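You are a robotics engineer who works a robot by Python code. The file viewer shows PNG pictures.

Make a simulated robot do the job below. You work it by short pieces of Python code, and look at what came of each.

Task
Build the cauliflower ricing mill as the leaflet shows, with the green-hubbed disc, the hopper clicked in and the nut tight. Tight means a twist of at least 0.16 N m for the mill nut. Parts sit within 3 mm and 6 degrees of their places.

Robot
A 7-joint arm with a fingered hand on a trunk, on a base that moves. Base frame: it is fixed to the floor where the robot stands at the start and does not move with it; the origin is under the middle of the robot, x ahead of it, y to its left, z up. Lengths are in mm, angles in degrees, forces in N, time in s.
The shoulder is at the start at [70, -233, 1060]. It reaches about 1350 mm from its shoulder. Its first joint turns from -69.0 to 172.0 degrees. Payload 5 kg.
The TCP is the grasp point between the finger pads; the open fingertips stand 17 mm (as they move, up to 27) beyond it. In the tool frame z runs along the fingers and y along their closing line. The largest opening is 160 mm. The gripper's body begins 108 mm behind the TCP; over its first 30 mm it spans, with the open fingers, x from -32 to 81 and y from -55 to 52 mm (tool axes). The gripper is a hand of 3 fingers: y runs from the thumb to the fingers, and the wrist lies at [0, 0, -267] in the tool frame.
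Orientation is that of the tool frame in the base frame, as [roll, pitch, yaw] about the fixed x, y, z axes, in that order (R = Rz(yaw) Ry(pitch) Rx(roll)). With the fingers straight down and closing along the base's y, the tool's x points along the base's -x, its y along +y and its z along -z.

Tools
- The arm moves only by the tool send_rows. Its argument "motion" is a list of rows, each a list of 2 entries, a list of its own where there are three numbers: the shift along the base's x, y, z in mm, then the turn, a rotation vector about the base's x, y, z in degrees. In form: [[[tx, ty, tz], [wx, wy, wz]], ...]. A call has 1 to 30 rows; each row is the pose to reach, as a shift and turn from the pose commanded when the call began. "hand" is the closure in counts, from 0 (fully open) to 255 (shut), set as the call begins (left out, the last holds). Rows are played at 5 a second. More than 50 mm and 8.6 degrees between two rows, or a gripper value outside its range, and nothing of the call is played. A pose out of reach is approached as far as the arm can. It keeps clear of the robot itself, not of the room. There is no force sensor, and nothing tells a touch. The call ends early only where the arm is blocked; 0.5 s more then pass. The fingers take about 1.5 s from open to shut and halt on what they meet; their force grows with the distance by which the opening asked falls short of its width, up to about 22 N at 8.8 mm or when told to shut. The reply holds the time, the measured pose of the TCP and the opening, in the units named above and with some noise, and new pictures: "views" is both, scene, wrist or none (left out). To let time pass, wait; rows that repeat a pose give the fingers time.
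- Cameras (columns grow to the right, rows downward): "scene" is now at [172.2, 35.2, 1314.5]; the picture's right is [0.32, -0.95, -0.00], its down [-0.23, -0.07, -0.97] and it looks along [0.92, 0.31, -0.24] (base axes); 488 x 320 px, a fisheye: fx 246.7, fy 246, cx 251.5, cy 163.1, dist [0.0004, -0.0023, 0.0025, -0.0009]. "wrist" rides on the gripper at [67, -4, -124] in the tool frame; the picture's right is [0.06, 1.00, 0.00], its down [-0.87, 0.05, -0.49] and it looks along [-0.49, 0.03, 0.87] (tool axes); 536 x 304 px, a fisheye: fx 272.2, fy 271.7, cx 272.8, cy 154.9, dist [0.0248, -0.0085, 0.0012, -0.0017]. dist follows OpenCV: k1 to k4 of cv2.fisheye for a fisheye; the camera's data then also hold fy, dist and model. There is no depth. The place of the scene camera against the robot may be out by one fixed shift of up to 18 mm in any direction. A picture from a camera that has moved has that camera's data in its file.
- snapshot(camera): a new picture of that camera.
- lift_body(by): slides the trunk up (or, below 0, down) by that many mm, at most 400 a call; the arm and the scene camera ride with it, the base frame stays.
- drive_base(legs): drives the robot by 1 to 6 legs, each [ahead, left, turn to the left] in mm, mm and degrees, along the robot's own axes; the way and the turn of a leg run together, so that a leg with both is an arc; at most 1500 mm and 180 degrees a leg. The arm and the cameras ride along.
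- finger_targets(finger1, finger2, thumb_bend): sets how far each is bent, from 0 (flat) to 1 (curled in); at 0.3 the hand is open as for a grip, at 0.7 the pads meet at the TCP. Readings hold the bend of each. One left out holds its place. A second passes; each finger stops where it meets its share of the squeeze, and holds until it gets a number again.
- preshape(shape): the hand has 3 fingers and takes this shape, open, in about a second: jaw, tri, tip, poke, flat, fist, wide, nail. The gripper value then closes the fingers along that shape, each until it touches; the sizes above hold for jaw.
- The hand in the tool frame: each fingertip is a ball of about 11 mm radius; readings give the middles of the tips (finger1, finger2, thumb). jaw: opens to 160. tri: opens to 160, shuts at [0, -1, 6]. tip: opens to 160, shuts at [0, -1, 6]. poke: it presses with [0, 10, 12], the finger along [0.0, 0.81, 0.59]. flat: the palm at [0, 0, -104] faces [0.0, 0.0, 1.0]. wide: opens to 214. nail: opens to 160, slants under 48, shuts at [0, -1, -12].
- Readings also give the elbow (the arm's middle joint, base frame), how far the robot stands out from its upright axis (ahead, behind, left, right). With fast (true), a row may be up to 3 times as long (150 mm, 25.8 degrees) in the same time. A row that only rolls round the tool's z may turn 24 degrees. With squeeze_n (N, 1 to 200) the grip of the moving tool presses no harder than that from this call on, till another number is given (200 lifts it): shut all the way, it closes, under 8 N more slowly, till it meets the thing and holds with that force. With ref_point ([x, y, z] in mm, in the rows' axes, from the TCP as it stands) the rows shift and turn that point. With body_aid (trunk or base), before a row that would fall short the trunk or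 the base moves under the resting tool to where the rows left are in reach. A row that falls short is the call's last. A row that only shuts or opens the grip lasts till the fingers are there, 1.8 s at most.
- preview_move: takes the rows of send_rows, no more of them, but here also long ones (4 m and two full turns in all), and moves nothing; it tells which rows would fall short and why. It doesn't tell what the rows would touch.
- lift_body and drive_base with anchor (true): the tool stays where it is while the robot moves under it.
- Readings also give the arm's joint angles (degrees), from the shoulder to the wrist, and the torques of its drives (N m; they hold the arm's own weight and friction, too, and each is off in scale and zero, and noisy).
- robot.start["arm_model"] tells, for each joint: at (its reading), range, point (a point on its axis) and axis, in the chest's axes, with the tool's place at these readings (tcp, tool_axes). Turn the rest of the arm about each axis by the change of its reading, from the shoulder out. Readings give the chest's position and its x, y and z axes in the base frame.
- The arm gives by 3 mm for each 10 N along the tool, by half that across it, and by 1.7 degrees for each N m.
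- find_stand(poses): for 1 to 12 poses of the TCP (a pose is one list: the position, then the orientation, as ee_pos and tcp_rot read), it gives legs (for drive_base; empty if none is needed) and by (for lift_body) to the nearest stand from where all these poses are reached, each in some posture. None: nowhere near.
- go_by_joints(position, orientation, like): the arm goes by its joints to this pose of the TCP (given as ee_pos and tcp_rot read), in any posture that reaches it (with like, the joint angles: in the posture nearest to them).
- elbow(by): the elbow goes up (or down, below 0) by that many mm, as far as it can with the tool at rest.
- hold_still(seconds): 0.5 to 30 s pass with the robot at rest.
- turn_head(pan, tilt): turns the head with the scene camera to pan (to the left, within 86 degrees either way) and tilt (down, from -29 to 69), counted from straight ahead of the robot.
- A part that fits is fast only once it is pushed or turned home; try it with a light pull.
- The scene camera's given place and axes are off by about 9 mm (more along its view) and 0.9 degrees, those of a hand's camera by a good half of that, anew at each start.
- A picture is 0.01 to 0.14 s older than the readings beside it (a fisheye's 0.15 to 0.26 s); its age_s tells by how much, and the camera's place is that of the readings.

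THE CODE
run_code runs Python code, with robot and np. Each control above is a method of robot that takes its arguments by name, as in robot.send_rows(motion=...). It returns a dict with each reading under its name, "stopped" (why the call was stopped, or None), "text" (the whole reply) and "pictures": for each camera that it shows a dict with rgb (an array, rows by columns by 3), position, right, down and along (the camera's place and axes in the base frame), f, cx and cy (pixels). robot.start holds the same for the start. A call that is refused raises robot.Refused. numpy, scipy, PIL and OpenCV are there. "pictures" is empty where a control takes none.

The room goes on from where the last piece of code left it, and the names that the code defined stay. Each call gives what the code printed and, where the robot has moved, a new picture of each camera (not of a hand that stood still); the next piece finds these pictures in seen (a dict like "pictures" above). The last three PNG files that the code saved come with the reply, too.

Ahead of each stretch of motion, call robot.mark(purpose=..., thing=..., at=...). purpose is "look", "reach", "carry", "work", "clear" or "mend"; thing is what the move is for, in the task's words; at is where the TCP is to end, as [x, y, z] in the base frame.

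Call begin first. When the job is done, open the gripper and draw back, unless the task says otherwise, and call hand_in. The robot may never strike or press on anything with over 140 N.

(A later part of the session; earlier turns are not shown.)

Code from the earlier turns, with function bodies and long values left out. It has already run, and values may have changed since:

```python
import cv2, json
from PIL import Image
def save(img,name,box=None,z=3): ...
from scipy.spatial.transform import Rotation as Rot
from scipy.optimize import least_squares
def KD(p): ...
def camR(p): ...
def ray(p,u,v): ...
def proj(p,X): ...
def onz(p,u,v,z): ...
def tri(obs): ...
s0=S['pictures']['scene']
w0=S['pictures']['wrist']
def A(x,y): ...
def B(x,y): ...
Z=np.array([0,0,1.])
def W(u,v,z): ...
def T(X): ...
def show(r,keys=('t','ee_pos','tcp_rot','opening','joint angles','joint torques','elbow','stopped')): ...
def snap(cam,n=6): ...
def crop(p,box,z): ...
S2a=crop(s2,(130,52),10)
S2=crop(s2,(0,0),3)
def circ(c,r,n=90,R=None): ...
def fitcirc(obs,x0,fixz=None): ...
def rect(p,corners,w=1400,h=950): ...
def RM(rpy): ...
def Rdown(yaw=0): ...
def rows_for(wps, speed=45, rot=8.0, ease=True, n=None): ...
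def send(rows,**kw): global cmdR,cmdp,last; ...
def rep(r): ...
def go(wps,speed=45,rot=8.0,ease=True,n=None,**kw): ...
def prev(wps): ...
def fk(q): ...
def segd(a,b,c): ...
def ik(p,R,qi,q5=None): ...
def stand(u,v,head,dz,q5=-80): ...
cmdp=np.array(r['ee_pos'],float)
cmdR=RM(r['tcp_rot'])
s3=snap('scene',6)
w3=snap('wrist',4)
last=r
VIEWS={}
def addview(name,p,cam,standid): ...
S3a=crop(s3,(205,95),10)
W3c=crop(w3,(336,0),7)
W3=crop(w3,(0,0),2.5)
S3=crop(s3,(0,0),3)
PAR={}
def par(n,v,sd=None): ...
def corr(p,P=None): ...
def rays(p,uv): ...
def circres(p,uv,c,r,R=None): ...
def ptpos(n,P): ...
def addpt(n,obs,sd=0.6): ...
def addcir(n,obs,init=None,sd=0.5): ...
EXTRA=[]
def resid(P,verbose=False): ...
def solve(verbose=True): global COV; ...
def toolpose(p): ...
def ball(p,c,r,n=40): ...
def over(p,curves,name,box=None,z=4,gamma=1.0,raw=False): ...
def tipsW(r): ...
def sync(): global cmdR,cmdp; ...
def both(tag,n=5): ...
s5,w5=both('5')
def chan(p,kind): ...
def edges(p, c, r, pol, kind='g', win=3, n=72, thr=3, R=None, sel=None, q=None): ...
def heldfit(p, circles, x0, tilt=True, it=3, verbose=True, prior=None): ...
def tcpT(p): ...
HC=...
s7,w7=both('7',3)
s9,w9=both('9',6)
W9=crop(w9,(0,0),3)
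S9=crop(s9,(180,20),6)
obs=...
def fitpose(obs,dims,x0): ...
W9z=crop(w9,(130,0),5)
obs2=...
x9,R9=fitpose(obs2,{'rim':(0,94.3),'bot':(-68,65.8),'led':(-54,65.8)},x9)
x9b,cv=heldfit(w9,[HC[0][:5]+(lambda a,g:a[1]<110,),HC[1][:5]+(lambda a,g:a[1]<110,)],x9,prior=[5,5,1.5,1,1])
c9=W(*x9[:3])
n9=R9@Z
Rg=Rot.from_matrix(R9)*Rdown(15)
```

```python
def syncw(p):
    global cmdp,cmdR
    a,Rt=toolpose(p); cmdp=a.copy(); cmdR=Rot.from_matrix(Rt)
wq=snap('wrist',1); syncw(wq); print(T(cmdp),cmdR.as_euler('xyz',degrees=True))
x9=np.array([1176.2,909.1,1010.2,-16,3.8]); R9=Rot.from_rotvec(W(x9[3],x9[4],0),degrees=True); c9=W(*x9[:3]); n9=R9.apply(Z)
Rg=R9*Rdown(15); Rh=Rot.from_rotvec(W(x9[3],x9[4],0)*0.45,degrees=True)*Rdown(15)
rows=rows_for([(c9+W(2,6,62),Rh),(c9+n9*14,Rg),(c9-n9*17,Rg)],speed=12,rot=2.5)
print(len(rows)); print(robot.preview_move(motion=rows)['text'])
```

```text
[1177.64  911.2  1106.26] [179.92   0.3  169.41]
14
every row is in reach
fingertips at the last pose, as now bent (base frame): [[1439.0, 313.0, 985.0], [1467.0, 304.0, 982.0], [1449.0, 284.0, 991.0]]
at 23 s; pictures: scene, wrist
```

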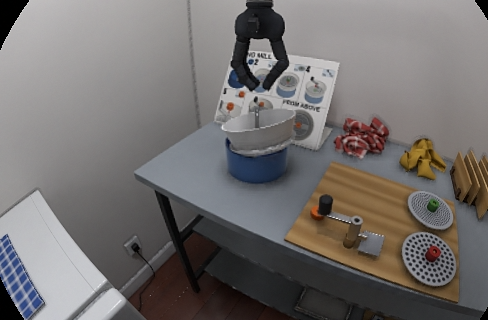

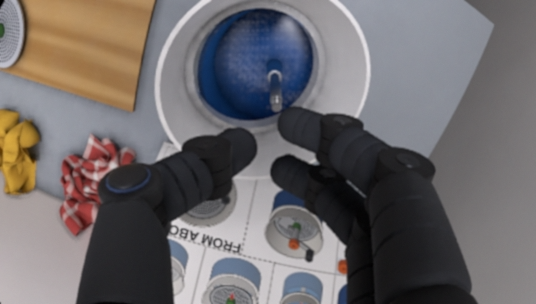

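```python
robot.mark(purpose='mend',thing='hopper',at=list(map(float,c9-n9*17)))
r=go([(c9+W(2,6,62),Rh)],speed=7,rot=1.5,hand=0,squeeze_n=200)
if r['opening']>205:
    r=go([(c9+n9*14,Rg),(c9-n9*17,Rg)],speed=14,rot=2.8)
s10,w10=both('10',4); del VIEWS['w10']
x10,cv=heldfit(w10,HC[:2],x9,prior=[5,5,2,1,1]); print(tcpT(w10),T(cmdp))
a,Rt=toolpose(w10); print('hopper in tool',Rt.T@(W(*x10[:3])-a))
over(w10,cv+[ball(corr(w10),t,11) for t in tipsW(last)],'a.png',None,3); over(s10,[ball(corr(s10),t,11) for t in tipsW(last)],'b.png',(180,40,340,200),6)
```

```text
t 25.0 T [1176.96  917.39 1072.1 ] err [-1.24  2.29 -0.1 ] rot [-173.7, -3.3, 168.7] rerr [ 0.27 -0.14 -0.11] open 212.8 stopped None
   q [140.8, -5.9, -122.6, 80.7, -72.9, 57.8, 76.1] tau [40.26, 14.66, 7.89, -15.13, -0.35, -0.27, -0.08] tips [[15.2, 118.5, -11.0], [-15.4, 118.5, -10.6], [-0.3, -119.4, -14.8]]
t 27.6 T [1173.86  907.09  991.3 ] err [-1.22  2.67 -2.6 ] rot [-165.5, -7.6, 167.9] rerr [ 0.09 -0.11 -0.12] open 212.8 stopped None
   q [138.6, -12.7, -130.3, 80.7, -71.0, 61.3, 75.5] tau [41.26, 17.68, 5.42, -15.44, -0.67, -0.26, -0.16] tips [[15.2, 118.5, -11.0], [-15.6, 118.9, -12.2], [-0.3, -119.4, -14.8]]
cam in tool [  64.58   -6.52 -123.84] [ 0.08 -0.09 -0.15] scene [ 674.95  651.18 1270.  ] [ 0.81  0.06 -0.58]
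fit [1177.35  906.54 1009.15  -15.63    3.59] n [42, 49] med 0.1
[1175.52  906.82  990.37] [1175.08  904.42  993.9 ]
hopper in tool [  0.82  -5.45 -18.05]
at 28 s; pictures: scene, wrist, a.png, b.png
```

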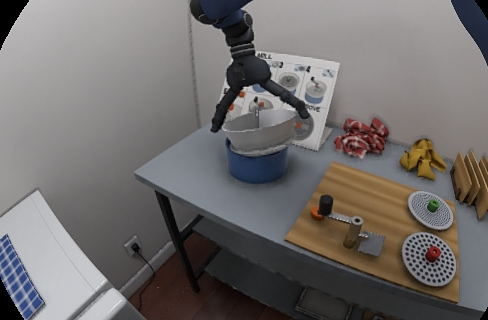

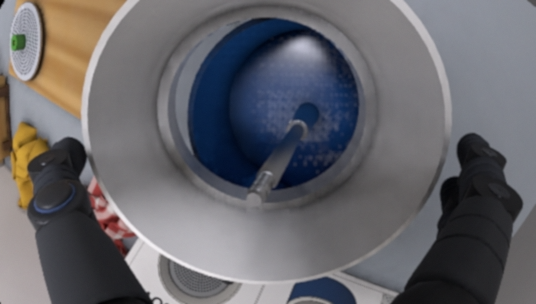

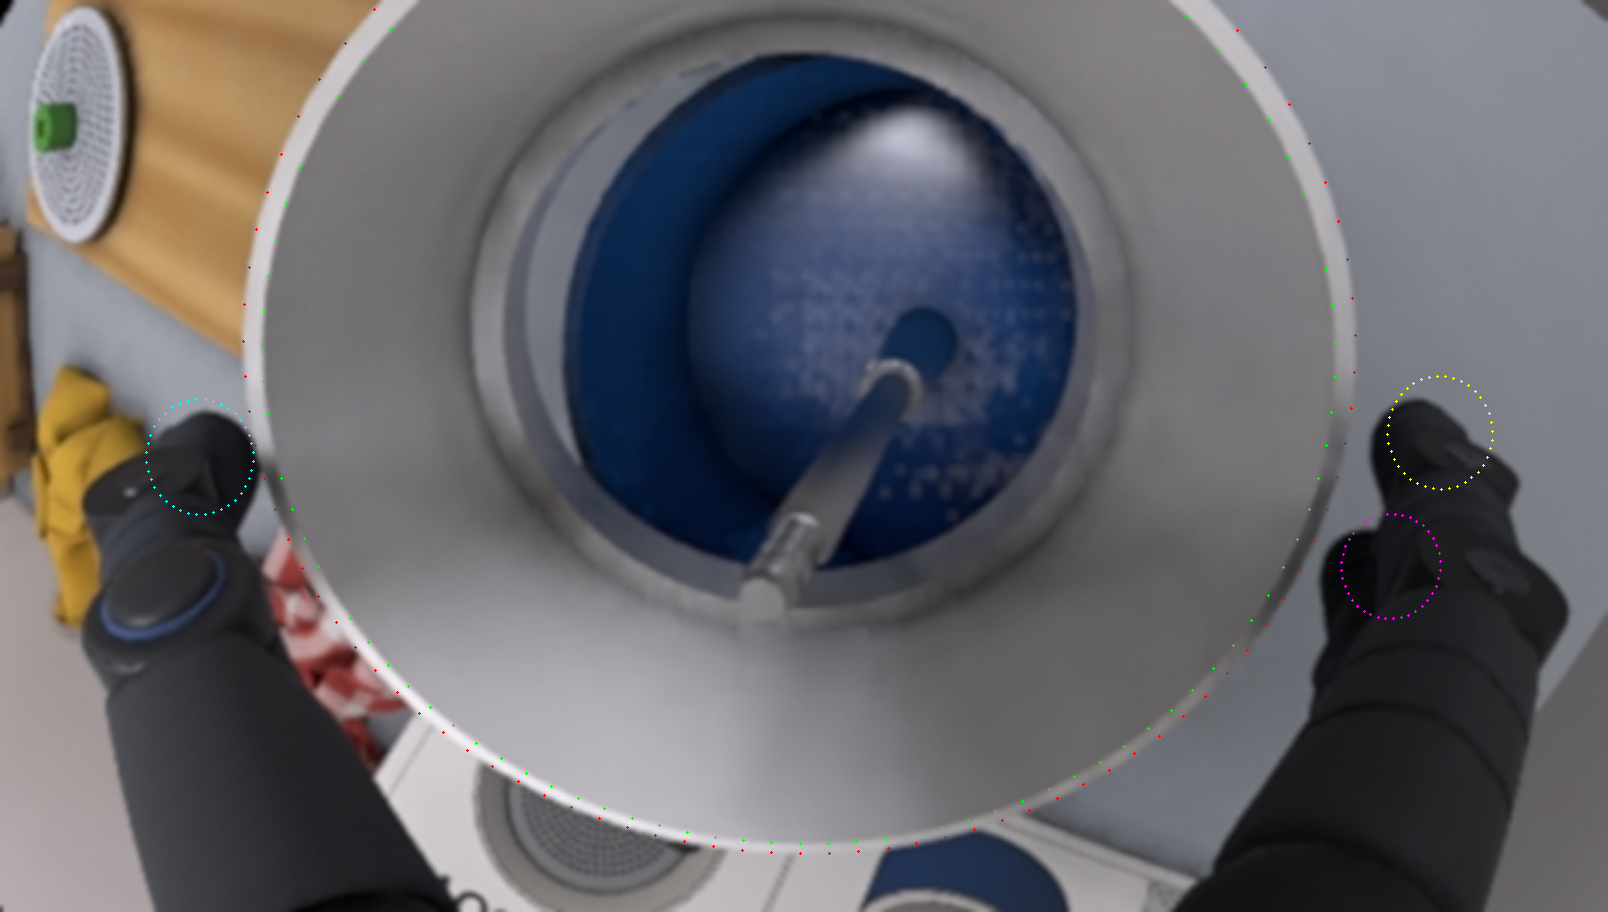

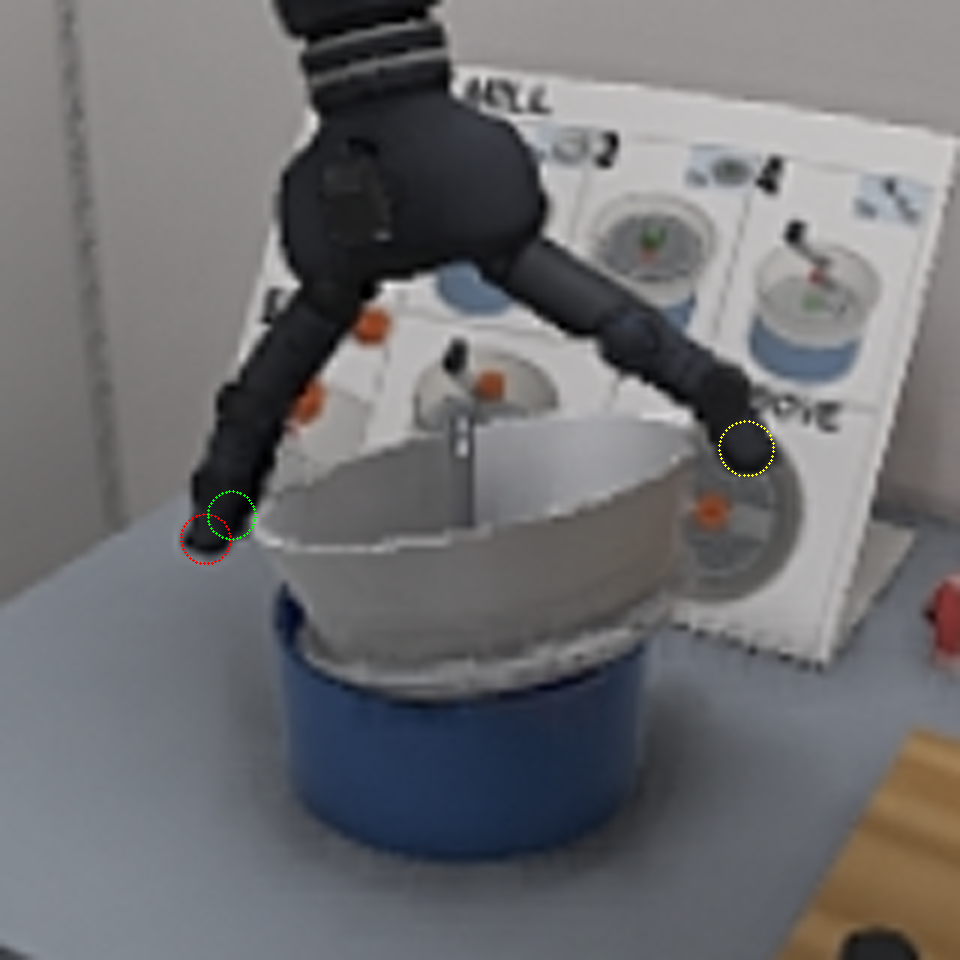

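```python
addview('w10',w10,'w',2); W10=crop(w10,(0,0),3)
addpt('bowl:tip',[W10(763,600)],0.5); addpt('bowl:sh',[W10(892,389)],0.5); addpt('disc:top',[W10(41,128)],0.6)
addpt('bowl:base',[W10(922,338),W9z(721,328),W3c(900,378)],0.7)
addcir('bowl:ro',[W10(*q) for q in [(566,350),(572,250),(620,160),(700,90),(570,420)]],[943,85])
solve(False); print(PAR['bowl'],PAR['bowl:tip'],PAR['bowl:sh'],PAR['bowl:base'],PAR['bowl:rim'],PAR['bowl:ro'],PAR['hop:ro'],[ (n,PAR['v_'+n]) for n in ('w3','w4','w5','w9','w10')])
x10,cv=heldfit(w10,HC[:2],x9,prior=[5,5,2,1,1]); x9b,cv=heldfit(w9,[HC[0][:5]+(lambda a,g:a[1]<110,),HC[1][:5]+(lambda a,g:a[1]<110,)],x9,prior=[5,5,1.5,1,1])
a,Rt=toolpose(w10); print('hopper in tool',Rt.T@(W(*x10[:3])-a))
```

```text
cost 117.8405586781422
mw [ 4.57  2.61 -8.61  0.19 -0.2   0.6 ] sd [3.44 3.04 2.75 0.08 0.09 0.1 ]
ms [ 9.83 -1.95 -7.74  0.4  -0.29  0.36] sd [4.07 3.02 3.2  0.14 0.17 0.13]
st0 [-2.76  0.72  0.  ] sd [2.22 3.19 0.15]
st1 [-1.77  1.8  -0.02] sd [1.36 1.59 0.12]
[1176.25  915.87] [1042.56] [939.9] [876.75] [950.44  82.4 ] [949.37  84.14] [941.83  96.36] [('w3', array([-0.14, -0.57, -0.15, -0.06,  0.04,  0.01])), ('w4', array([ 0.65,  0.89,  0.13,  0.14, -0.05, -0.03])), ('w5', array([ 0.09, -0.37,  0.41, -0.02, -0.  ,  0.  ])), ('w9', array([-0.14, -0.13, -0.23, -0.01,  0.01, -0.  ])), ('w10', array([-0.14,  0.44, -0.19,  0.01, -0.  , -0.01]))]
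fit [1175.89  911.   1014.35  -15.59    3.56] n [42, 49] med 0.09
fit [1175.22  911.17 1015.78  -15.79    3.91] n [25, 26] med 0.09
hopper in tool [  1.86  -2.22 -24.18]
at 28 s; pictures: none, as the robot has not moved
```

```python
def tipsP(p,w,tips):
    a,Rt=toolpose(w); return a+np.array(tips)@Rt.T
jaw=[[15,90,6.6],[-15,90,6.4],[0.1,-92.4,4.6]]; wide=[[15,119,-11.5],[-15,119,-11.5],[0,-119.2,-14.8]]
def tile(p,w,tips,i,half,z):
    t=tipsP(p,w,tips); c=proj(corr(p),t[i])[0].round().astype(int); box=(max(0,c[0]-half),max(0,c[1]-half),max(0,c[0]-half)+2*half,max(0,c[1]-half)+2*half)
    im=over(p,[ball(corr(p),x,11) for x in t],'t.png',box,z,0.55); print(p['name'],i,box); return im
Image.fromarray(np.vstack([np.hstack([tile(p,p,t,i,40,5) for p,t in ((w0,jaw),(w3,jaw),(w5,wide),(w10,wide))]) for i in (0,2)])).save('a.png')
Image.fromarray(np.vstack([np.hstack([tile(p,w,t,i,10,20) for p,w,t in ((s0,w0,jaw),(s3,w3,jaw),(s5,w5,wide),(s10,w10,wide))]) for i in (0,2)])).save('b.png')
import os; os.remove('t.png')
```

```text
w0 0 (np.int64(375), np.int64(90), np.int64(455), np.int64(170))
w3 0 (np.int64(379), np.int64(86), np.int64(459), np.int64(166))
w5 0 (np.int64(429), np.int64(101), np.int64(509), np.int64(181))
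w10 0 (np.int64(428), np.int64(102), np.int64(508), np.int64(182))
w0 2 (np.int64(80), np.int64(100), np.int64(160), np.int64(180))
w3 2 (np.int64(81), np.int64(97), np.int64(161), np.int64(177))
w5 2 (np.int64(31), np.int64(109), np.int64(111), np.int64(189))
w10 2 (np.int64(29), np.int64(110), np.int64(109), np.int64(190))
s0 0 (np.int64(378), np.int64(153), np.int64(398), np.int64(173))
s3 0 (np.int64(364), np.int64(49), np.int64(384), np.int64(69))
s5 0 (np.int64(311), np.int64(151), np.int64(331), np.int64(171))
s10 0 (np.int64(205), np.int64(122), np.int64(225), np.int64(142))
s0 2 (np.int64(440), np.int64(156), np.int64(460), np.int64(176))
s3 2 (np.int64(428), np.int64(62), np.int64(448), np.int64(82))
s5 2 (np.int64(405), np.int64(159), np.int64(425), np.int64(179))
s10 2 (np.int64(295), np.int64(107), np.int64(315), np.int64(127))
at 28 s; pictures: a.png, b.png
```

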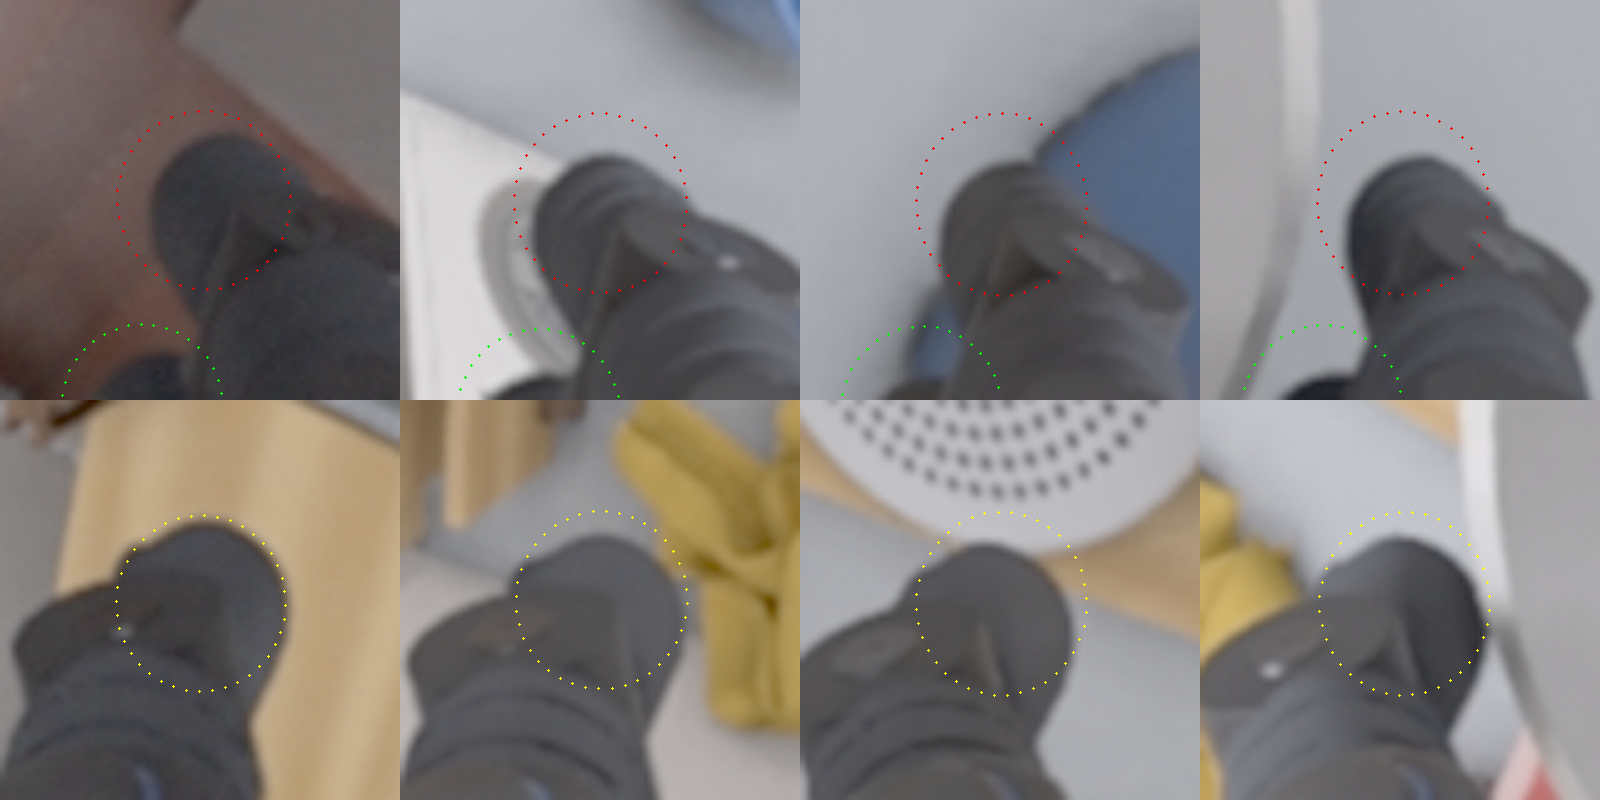

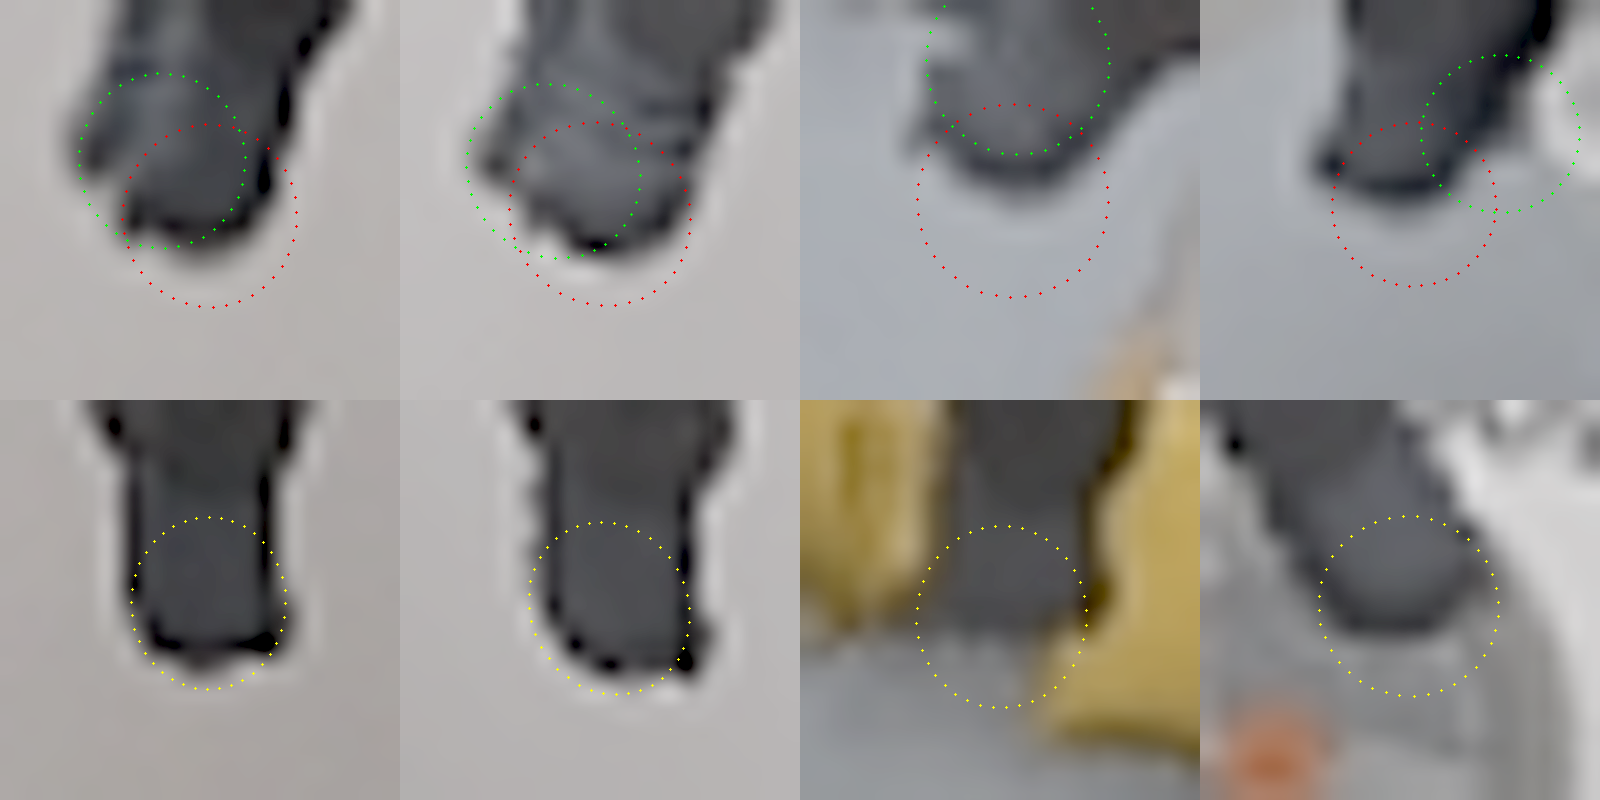

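```python
par('of',[0,0,0],[1,1.5,2]); par('ot',[0,0,0],[1,1.5,2])
FT=[(w3,w3,jaw,0,420.4,132.4),(w3,w3,jaw,2,122.6,139.8),(w5,w5,wide,0,471.8,148.8),(w5,w5,wide,2,70,153.6),(w10,w10,wide,0,471.8,148.6),(w10,w10,wide,2,70.2,153.4),
(s3,w3,jaw,0,374.3,57.9),(s3,w3,jaw,2,438.4,71.9),(s5,w5,wide,0,321.3,156.5),(s5,w5,wide,2,415.5,167),(s10,w10,wide,0,214.5,128.5),(s10,w10,wide,2,304.5,114.9)]
def ftres(P,C):
    o=[]
    for p,w,t,i,u,v in FT:
        a,Rt=toolpose(w); X=a+Rt@(np.array(t[i])+P['of' if i==0 else 'ot']); q=dict(p); q['name']='x'
        o+=list((proj(corr(q,P),X)[0]-[u,v])/(1.5 if p['cam']=='w' else 0.6))
    return np.array(o)
EXTRA[:]=[ftres]
solve(False); print(ftres(PAR,None).round(1),PAR['of'],PAR['ot'])
print(PAR['bowl'],PAR['bowl:tip'],PAR['bowl:sh'],PAR['bowl:base'],PAR['bowl:rim'],PAR['bowl:ro'],PAR['hop:ro'],[ (n,PAR['v_'+n]) for n in ('w3','w4','w5','w9','w10')])
x10,cv=heldfit(w10,HC[:2],x9,prior=[5,5,2,1,1]); x9b,cv=heldfit(w9,[HC[0][:5]+(lambda a,g:a[1]<110,),HC[1][:5]+(lambda a,g:a[1]<110,)],x9,prior=[5,5,1.5,1,1])
a,Rt=toolpose(w10); print('hopper in tool',Rt.T@(W(*x10[:3])-a))
```

```text
cost 128.88587236384714
mw [ 3.86  0.14 -7.82  0.2  -0.21  0.57] sd [1.23 0.98 1.48 0.08 0.09 0.09]
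ms [ 9.96  1.98 -7.37  0.4  -0.27  0.26] sd [2.16 1.94 1.73 0.13 0.16 0.12]
st0 [-2.36  0.78  0.02] sd [2.09 3.18 0.15]
st1 [-1.51  1.36 -0.04] sd [1.03 1.41 0.12]
[ 0.  -0.1 -1.5  0.1  0.2  0.   0.1  0.1  0.2  0.1 -0.   0.2 -0.6 -1.2 -0.7 -1.3  0.2  2.3 -1.7  1.7  1.   1.1  0.4  0.6] [-0.43 -0.46 -2.72] [ 0.22  0.27 -0.17]
[1174.71  914.44] [1040.76] [937.79] [874.57] [948.23  82.36] [947.29  84.45] [939.91  96.34] [('w3', array([-0.12, -0.51, -0.19, -0.07,  0.03,  0.01])), ('w4', array([ 0.67,  0.87,  0.07,  0.13, -0.05, -0.03])), ('w5', array([ 0.07, -0.45,  0.39, -0.02, -0.  ,  0.  ])), ('w9', array([-0.2 , -0.18, -0.29, -0.02,  0.02, -0.  ])), ('w10', array([-0.15,  0.75, -0.29,  0.02, -0.  , -0.  ]))]
fit [1174.15  909.58 1012.85  -15.6     3.55] n [42, 49] med 0.09
fit [1173.71  909.78 1013.8   -15.83    3.91] n [25, 26] med 0.09
hopper in tool [  3.67  -2.7  -22.23]
at 28 s; pictures: none, as the robot has not moved
```

```python
hp=Rt.T@(W(*x10[:3])-a)
d=Rt@(hp-[0,0,-13.5])
r=go([(cmdp+d,None)],speed=8)
r=send([[[0,0,0],[0,0,0]]],hand=255)
wq=snap('wrist',1); wq.update(cam='w',stand=2,name='q')
xq,_=heldfit(wq,HC[:2],x10,prior=[5,5,3,1,1]); a,Rt=toolpose(wq); hp=Rt.T@(W(*xq[:3])-a); Rh_t=Rt.T@Rot.from_rotvec(W(xq[3],xq[4],0),degrees=True).as_matrix(); print('in tool',hp,tcpT(wq),T(cmdp))
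def tool_for(hpos,tilt):
    Rh=Rot.from_rotvec(W(tilt[0],tilt[1],0),degrees=True).as_matrix(); Rt_=Rh@Rh_t.T
    return W(*hpos)-Rt_@hp,Rot.from_matrix(Rt_)
b=PAR['bowl']
ok=185<r['opening']<200 and abs(hp[2]+13.5)<4
print(ok)
if ok:
    robot.mark(purpose='mend',thing='hopper',at=list(map(float,W(*b,993))))
    r=go([tool_for((b[0],905,1022),(-8,2)),tool_for((b[0],b[1],1021),(0,0))],speed=10,rot=3.2)
    s11,w11=both('11',2); del VIEWS['w11']
    x11,cv=heldfit(w11,HC[:2],[*(T(toolpose(w11)[0]+toolpose(w11)[1]@hp)),0,0],prior=[5,5,5,3,3]); print(tcpT(w11),T(cmdp))
    over(w11,cv+[ptpos(n,PAR)[None] for n in ('bowl:tip','bowl:sh','bowl:base')],'a.png',None,3); save(s11['rgb'],'b.png',(195,80,325,200),9)
```

```text
t 28.5 T [1171.79  906.3  1000.6 ] err [-1.05  2.86 -2.84] rot [-165.5, -7.6, 167.9] rerr [ 0.09 -0.11 -0.12] open 212.8 stopped None
   q [139.3, -12.7, -130.3, 80.5, -71.5, 62.1, 74.8] tau [41.53, 18.16, 5.64, -15.17, -0.83, -0.15, -0.12] tips [[15.2, 118.5, -11.0], [-15.6, 118.9, -12.2], [-0.3, -119.4, -14.8]]
t 30.1 T [1171.89  906.8  1001.1 ] err [-0.95  3.35 -2.34] rot [-165.6, -7.6, 167.9] rerr [ 0.18 -0.09 -0.13] open 191.6 stopped None
   q [139.4, -12.8, -130.4, 80.4, -71.5, 62.2, 74.8] tau [40.21, 18.17, 4.79, -14.33, -0.93, -0.08, -0.15] tips [[14.6, 104.3, -2.8], [-14.4, 103.8, -3.4], [-0.3, -105.3, -3.9]]
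fit [1173.04  910.43 1013.72  -15.74    3.67] n [45, 49] med 0.09
in tool [ -1.11  -0.51 -12.04] [1171.04  907.29 1002.2 ] [1172.84  903.45 1003.44]
True
t 31.8 T [1171.32  917.31 1006.3 ] err [-2.15  2.75 -2.67] rot [-179.8, -0.3, 168.9] rerr [ 0.12  0.08 -0.1 ] open 191.6 stopped None
   q [136.3, 1.4, -118.1, 91.4, -62.4, 45.7, 89.5] tau [44.17, 10.15, 11.89, -15.16, 0.1, -0.23, -0.1] tips [[14.6, 104.3, -2.8], [-14.4, 103.8, -3.4], [-0.3, -105.3, -3.9]]
cam in tool [  65.46   -7.75 -124.93] [-0.04 -0.09 -0.18] scene [ 675.52  650.46 1270.  ] [ 0.81  0.06 -0.58]
fit [1174.04  915.73 1018.3    -0.03   -0.05] n [44, 50] med 0.09
[1172.77  915.96 1006.68] [1173.47  914.56 1008.97]
at 32 s; pictures: scene, wrist, a.png, b.png
```

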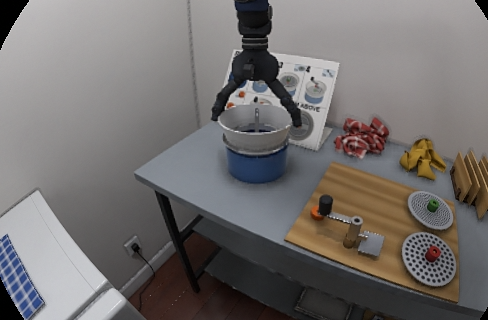

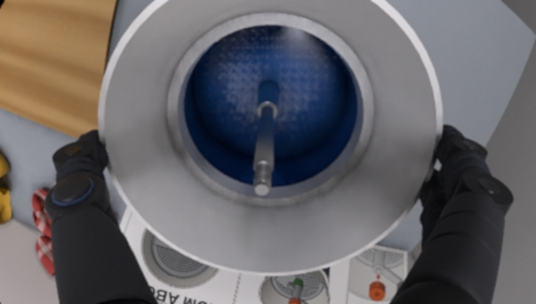

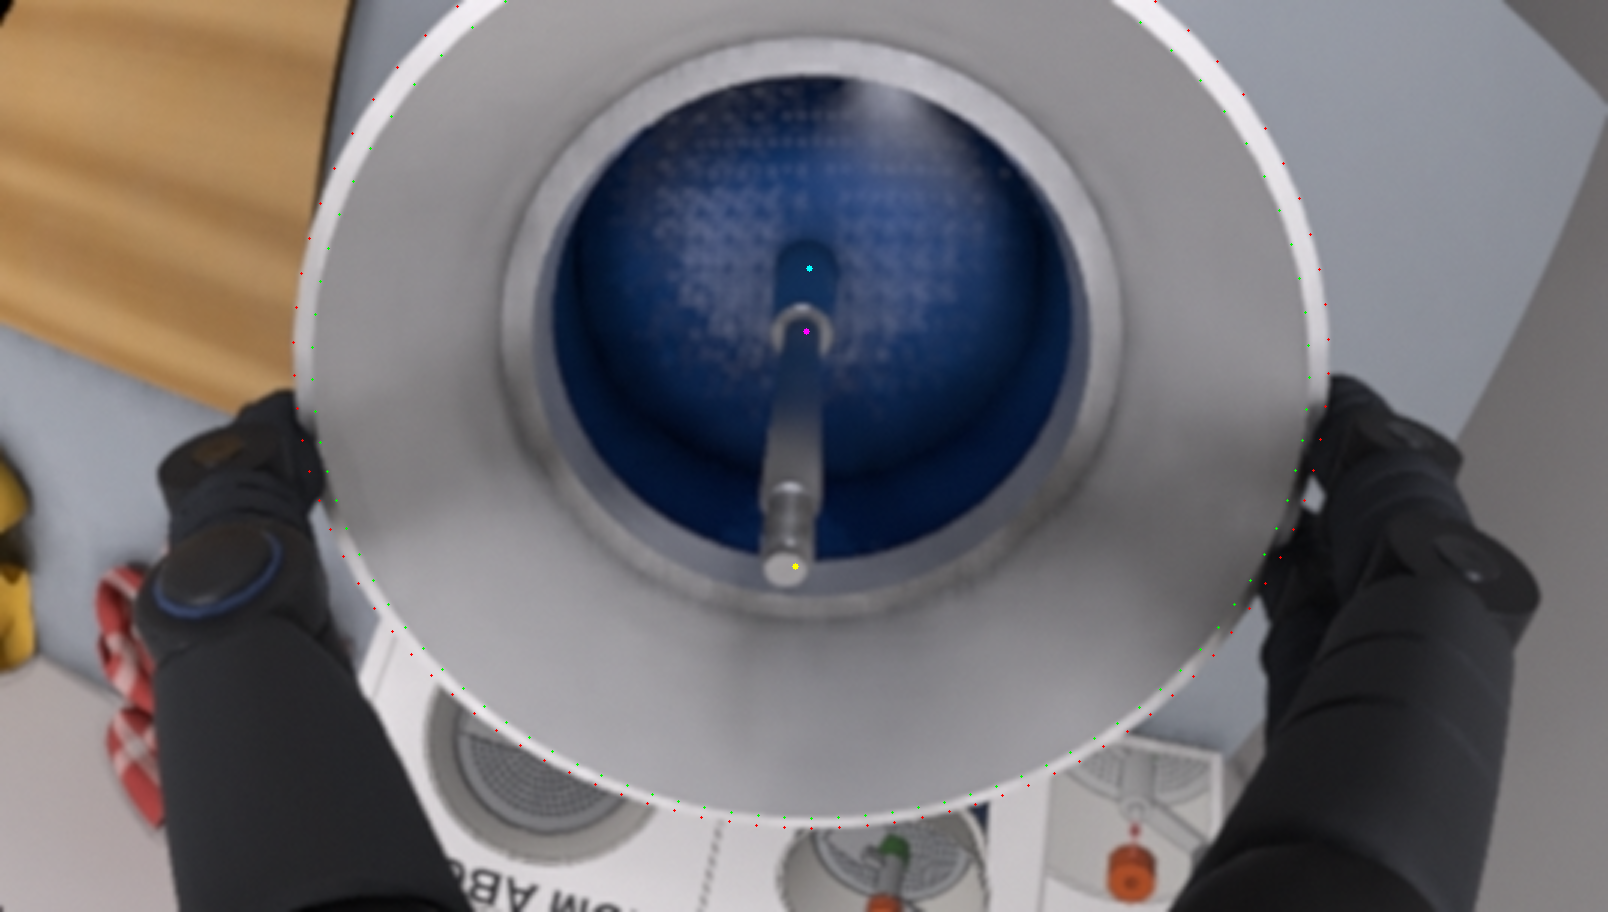

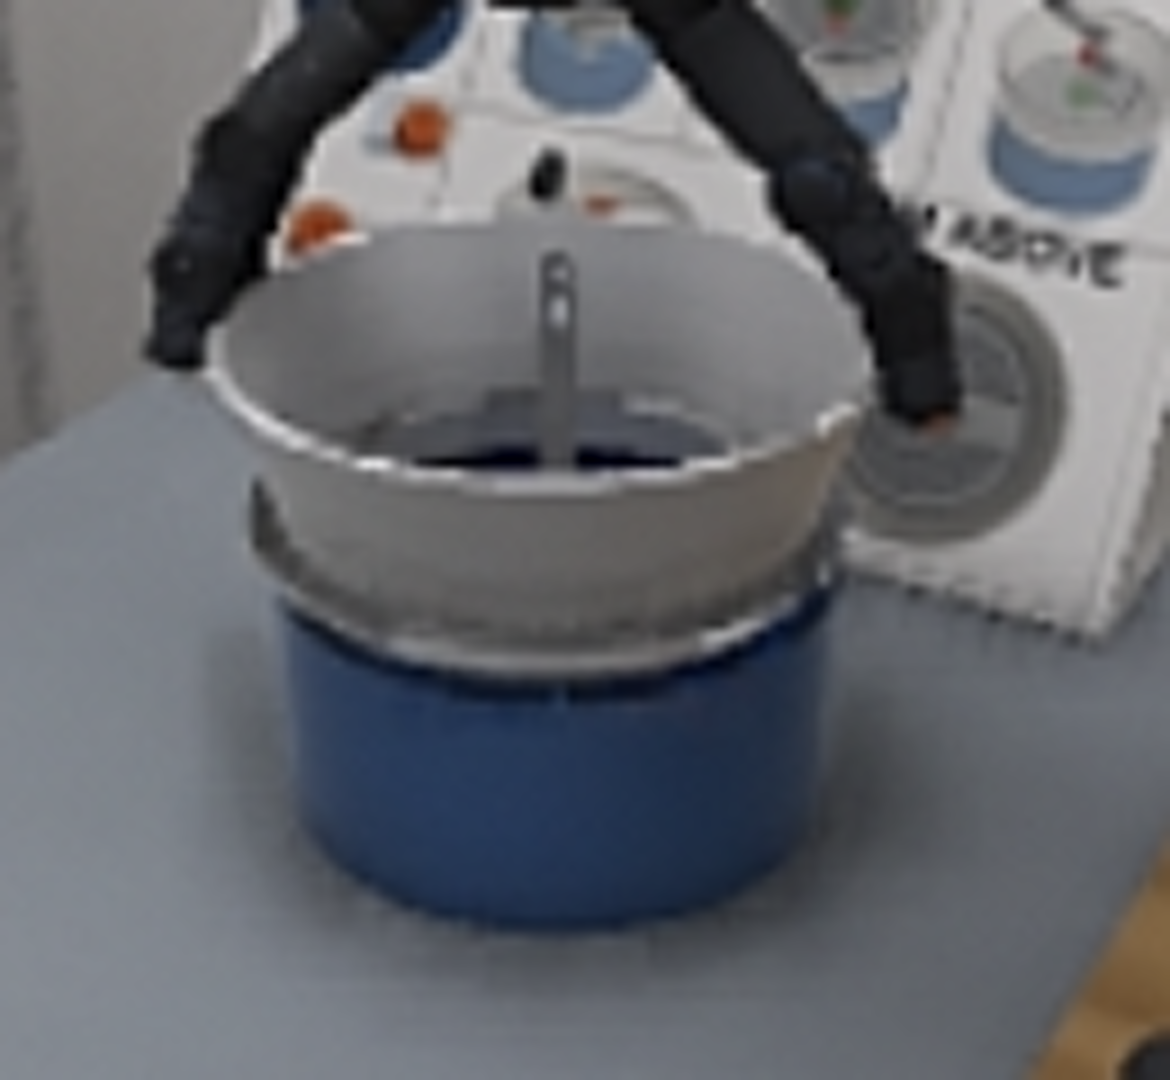

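```python
W11=crop(w11,(0,0),3)
ax=np.mean([T(onz(corr(w11),*W11(*q)[1:],PAR[n][0])) for n,q in (('bowl:tip',(786,568)),('bowl:sh',(802,335)),('bowl:base',(806,270)))],0); print(ax)
d=W(ax[0]-x11[0],ax[1]-x11[1],0); print(T(d))
robot.mark(purpose='carry',thing='hopper',at=list(map(float,cmdp+d-Z*13)))
r=send([[list(d),[0,0,0]],[list(d),[0,0,0]]]+[[list(d-Z*k),[0,0,0]] for k in (3,6.5,10,13)])
s12,w12=both('12',2); del VIEWS['w12']
x12,cv=heldfit(w12,HC[:2],[*(T(toolpose(w12)[0]+toolpose(w12)[1]@hp)),0,0],prior=[5,5,5,3,3]); print(tcpT(w12),T(cmdp))
over(w12,cv+[ptpos(n,PAR)[None] for n in ('bowl:tip','bowl:sh','bowl:base')],'a.png',None,3); save(s12['rgb'],'b.png',(195,80,325,200),9)
```

```text
[1175.77  913.51  951.04]
[ 1.74 -2.22  0.  ]
t 33.6 T [1173.89  914.78  993.8 ] err [-1.32  2.44 -2.17] rot [-179.8, -0.2, 168.9] rerr [ 0.14 -0.02 -0.1 ] open 191.6 stopped None
   q [135.4, 1.7, -118.1, 92.0, -62.2, 44.4, 89.9] tau [42.65, 9.81, 11.31, -14.15, -0.12, -0.22, -0.14] tips [[14.6, 104.3, -2.8], [-14.4, 103.8, -3.4], [-0.3, -105.3, -3.9]]
cam in tool [  66.39   -6.04 -124.75] [-0.   -0.13  0.02] scene [ 675.25  650.33 1270.  ] [ 0.81  0.06 -0.58]
fit [1175.24  914.44 1005.65    0.05   -0.02] n [45, 49] med 0.09
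[1173.95  914.72  993.95] [1175.21  912.34  995.97]
at 34 s; pictures: scene, wrist, a.png, b.png
```

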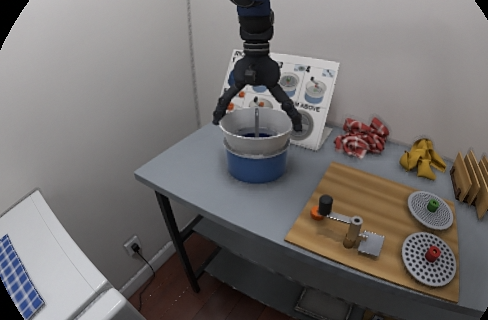

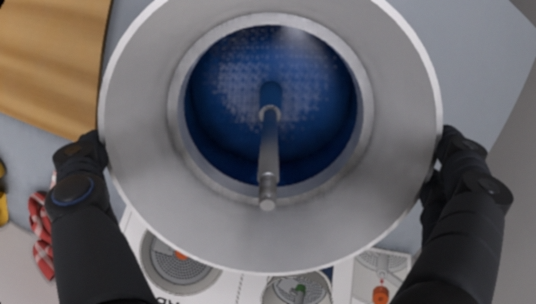

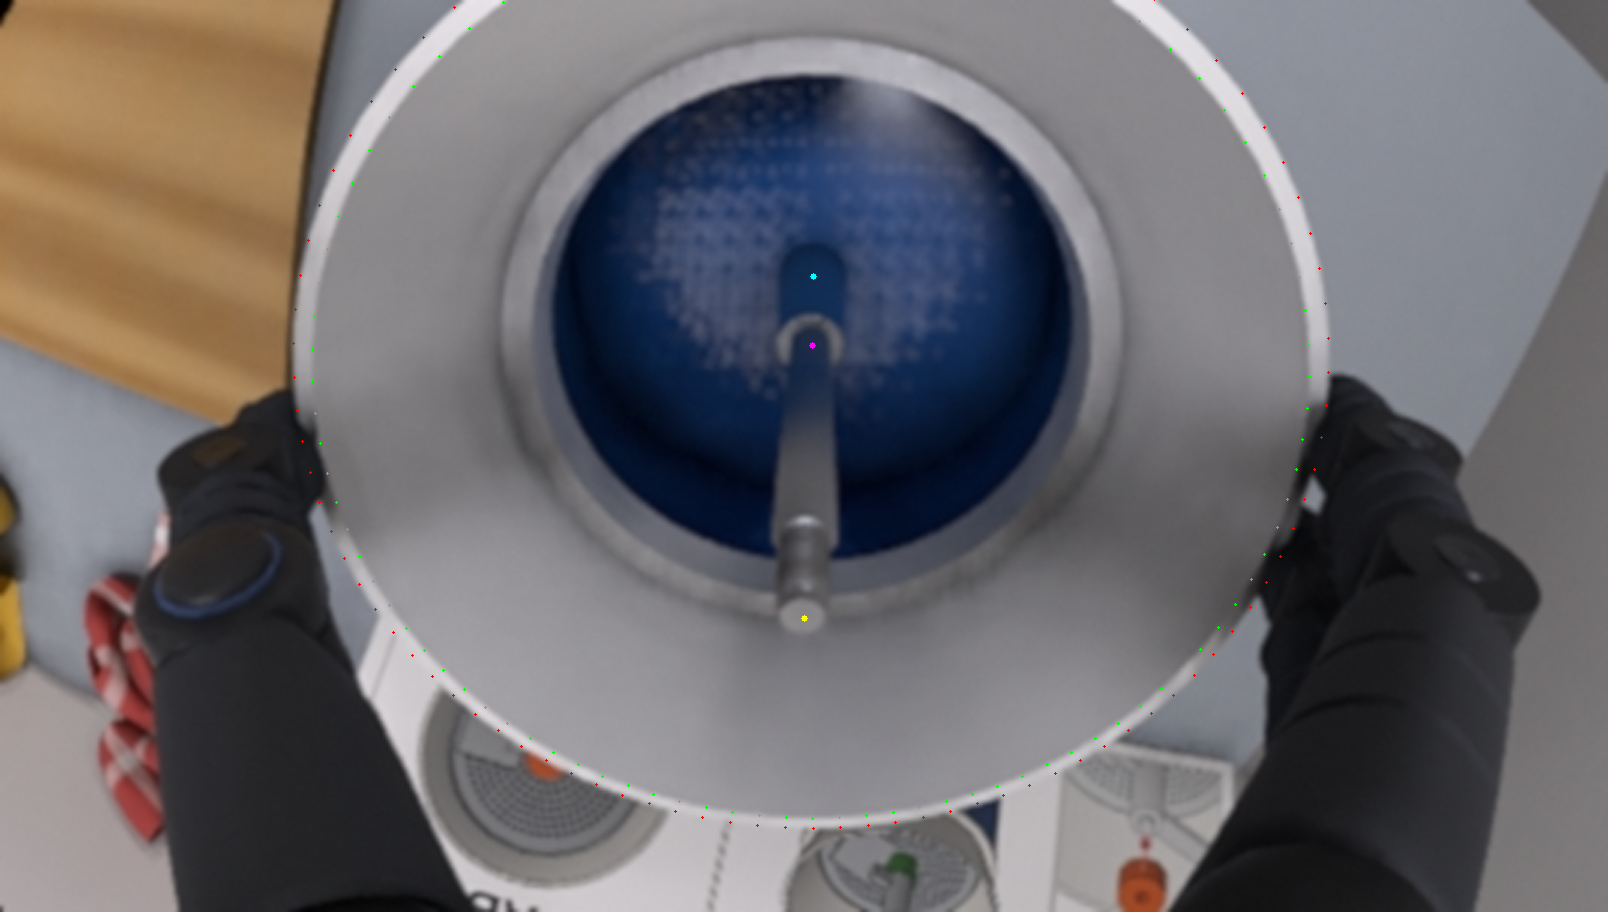

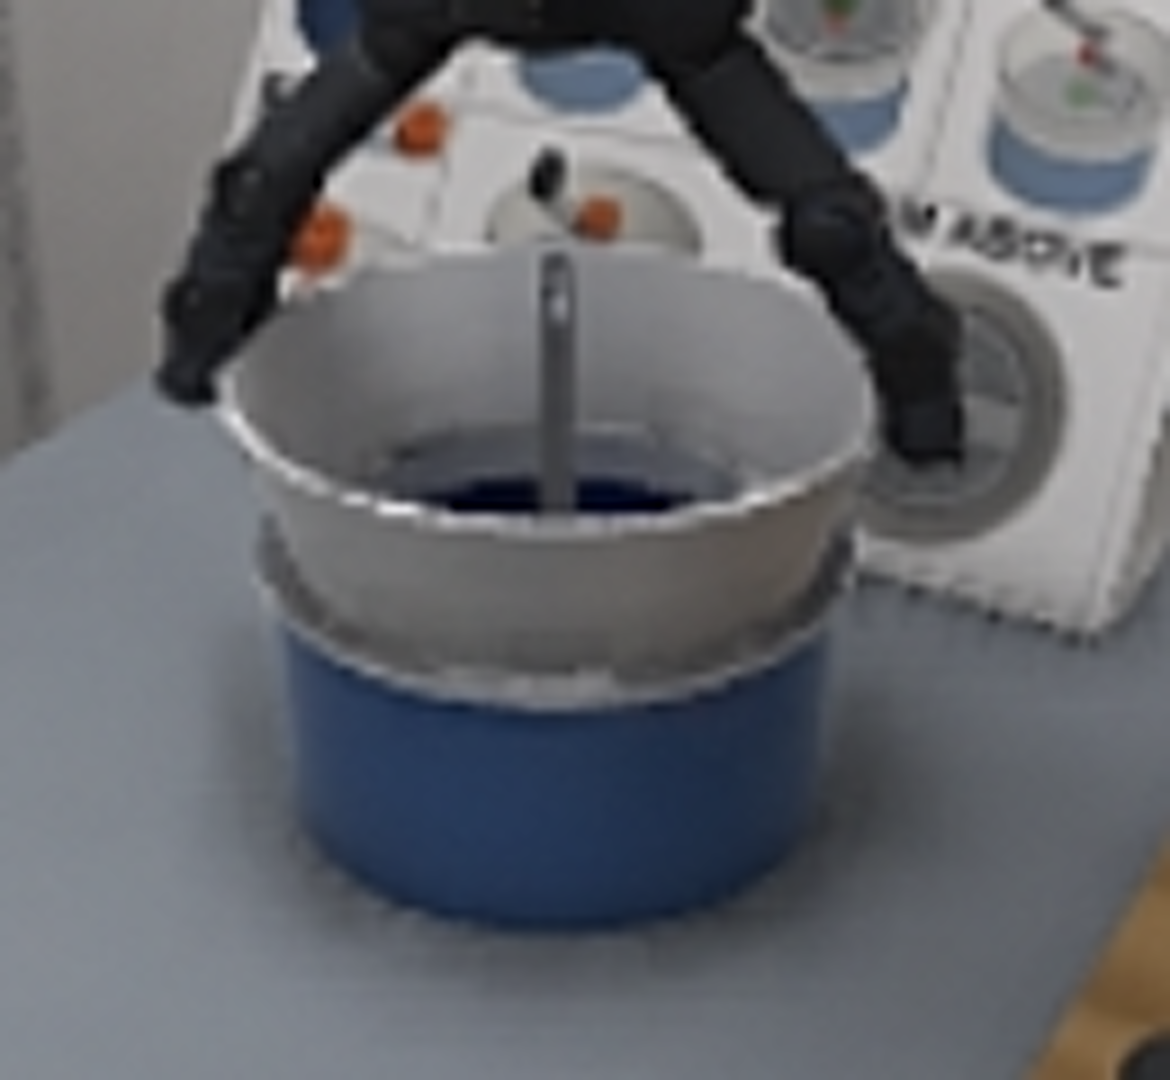

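```python
def hopstate(x0,n=1):
    w=snap('wrist',n); w.update(cam='w',stand=2,name='q')
    x,cv=heldfit(w,HC[:2],x0,prior=[5,5,5,3,3],verbose=False); t=tcpT(w)
    print('   hopper',x,'tcp',t,'give',t-T(cmdp),'depth %.2f'%(x[2]-t[2])); return x,w
robot.mark(purpose='work',thing='hopper',at=list(map(float,cmdp-Z*12)))
xh=x12
for k in range(2):
    r=send([[[0,0,-2.5],[0,0,0]],[[0,0,-5],[0,0,0]]]); xh,wq=hopstate(xh-[0,0,1.5,0,0])
save(snap('scene',3)['rgb'],'b.png',(195,80,325,200),9)
```

```text
t 34.2 T [1174.37  913.57  993.3 ] err [-0.84  1.23  2.33] rot [-179.8, -0.2, 168.9] rerr [ 0.14 -0.02 -0.1 ] open 192.4 stopped None
   q [135.3, 1.7, -118.1, 92.0, -62.2, 44.2, 89.9] tau [38.18, 8.06, 8.12, -10.68, -0.82, 0.06, -0.15] tips [[14.6, 105.3, -3.5], [-14.4, 103.8, -3.4], [-0.3, -105.3, -3.9]]
   hopper [1175.74  914.47 1004.54   -0.01   -0.03] tcp [1174.38  914.66  992.52] give [-0.83  2.32  1.56] depth 12.02
t 35.0 T [1174.02  914.06  991.8 ] err [-1.19  1.73  5.83] rot [-179.9, -0.1, 168.8] rerr [ 0.27 -0.09 -0.2 ] open 193.5 stopped None
   q [135.1, 1.7, -118.0, 91.9, -62.3, 44.1, 89.9] tau [30.48, 4.4, 6.19, -7.52, -0.11, -0.26, -0.08] tips [[14.9, 103.4, -3.2], [-14.4, 103.8, -3.4], [-0.3, -105.3, -3.9]]
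   hopper [1174.64  915.65 1004.85    0.09    0.01] tcp [1173.39  915.81  992.02] give [-1.82  3.48  6.06] depth 12.83
at 35 s; pictures: scene, wrist, b.png
```

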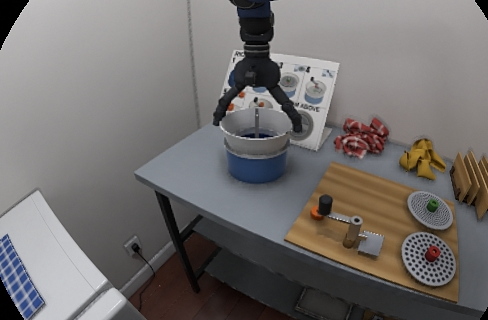

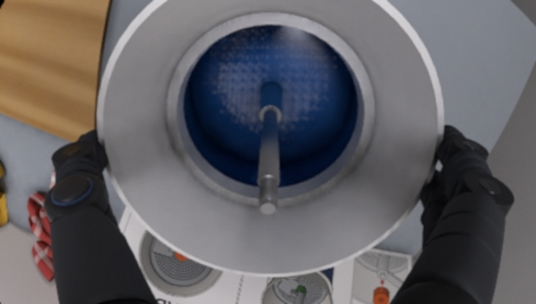

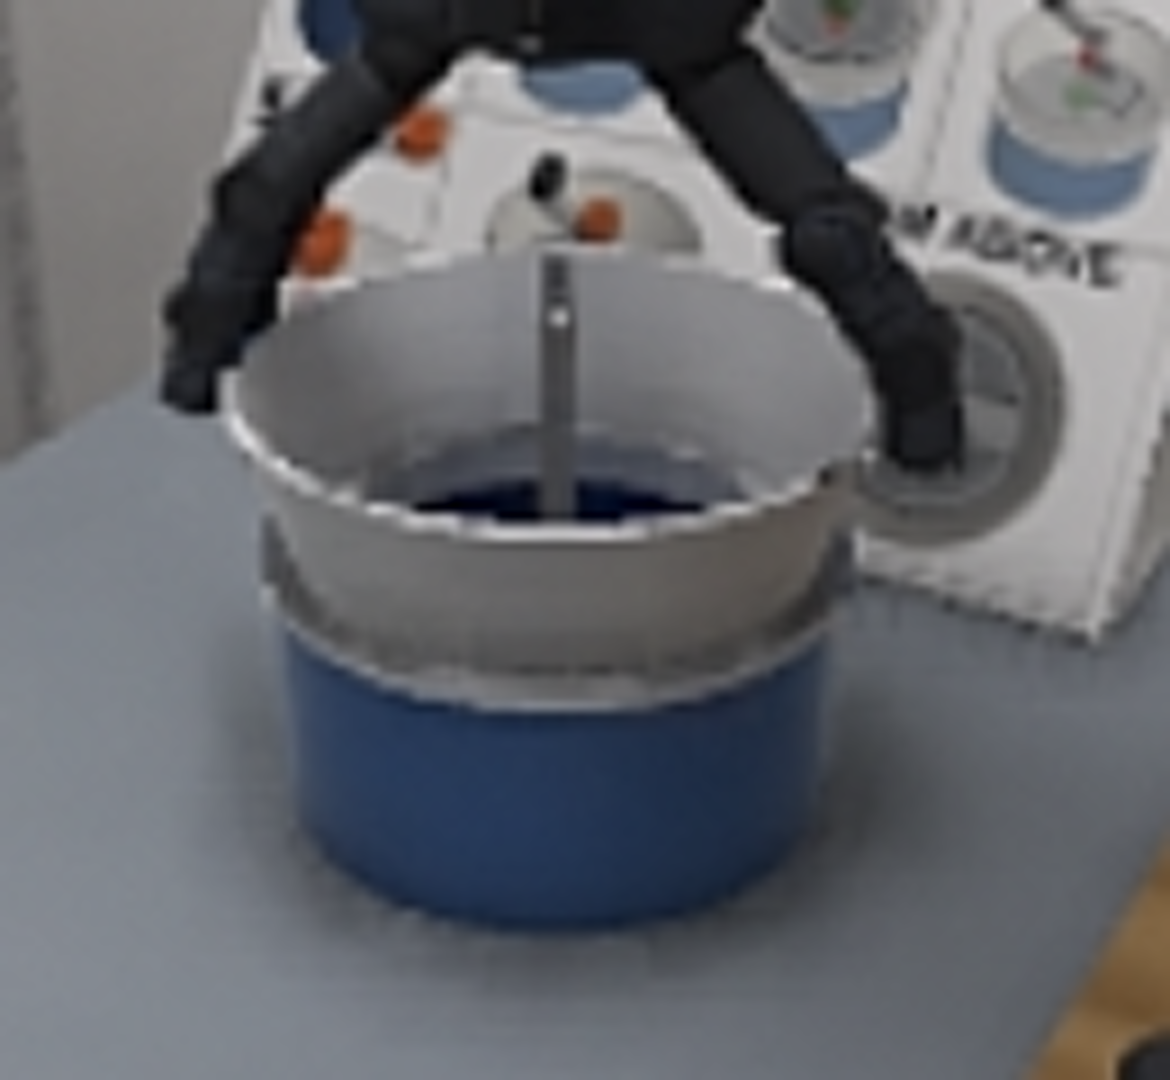

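```python
r=send([[[0,0,-3],[0,0,0]],[[0,0,-6],[0,0,0]]]); xh,wq=hopstate(xh)
save(snap('scene',3)['rgb'],'b.png',(195,80,325,200),9)
```

```text
t 35.7 T [1173.26  913.8   991.1 ] err [-1.95  1.46 11.13] rot [180.0, 0.0, 168.8] rerr [ 0.39 -0.16 -0.2 ] open 194.5 stopped None
   q [134.9, 1.8, -118.0, 91.9, -62.2, 43.8, 89.9] tau [24.52, 2.28, 3.17, -3.38, -0.15, -0.37, -0.05] tips [[15.3, 105.6, -2.7], [-14.4, 103.8, -3.4], [0.2, -105.6, -6.0]]
   hopper [1174.76  915.61 1004.71    0.08   -0.06] tcp [1173.49  916.    991.26] give [-1.72  3.66 11.3 ] depth 13.45
at 36 s; pictures: scene, wrist, b.png
```

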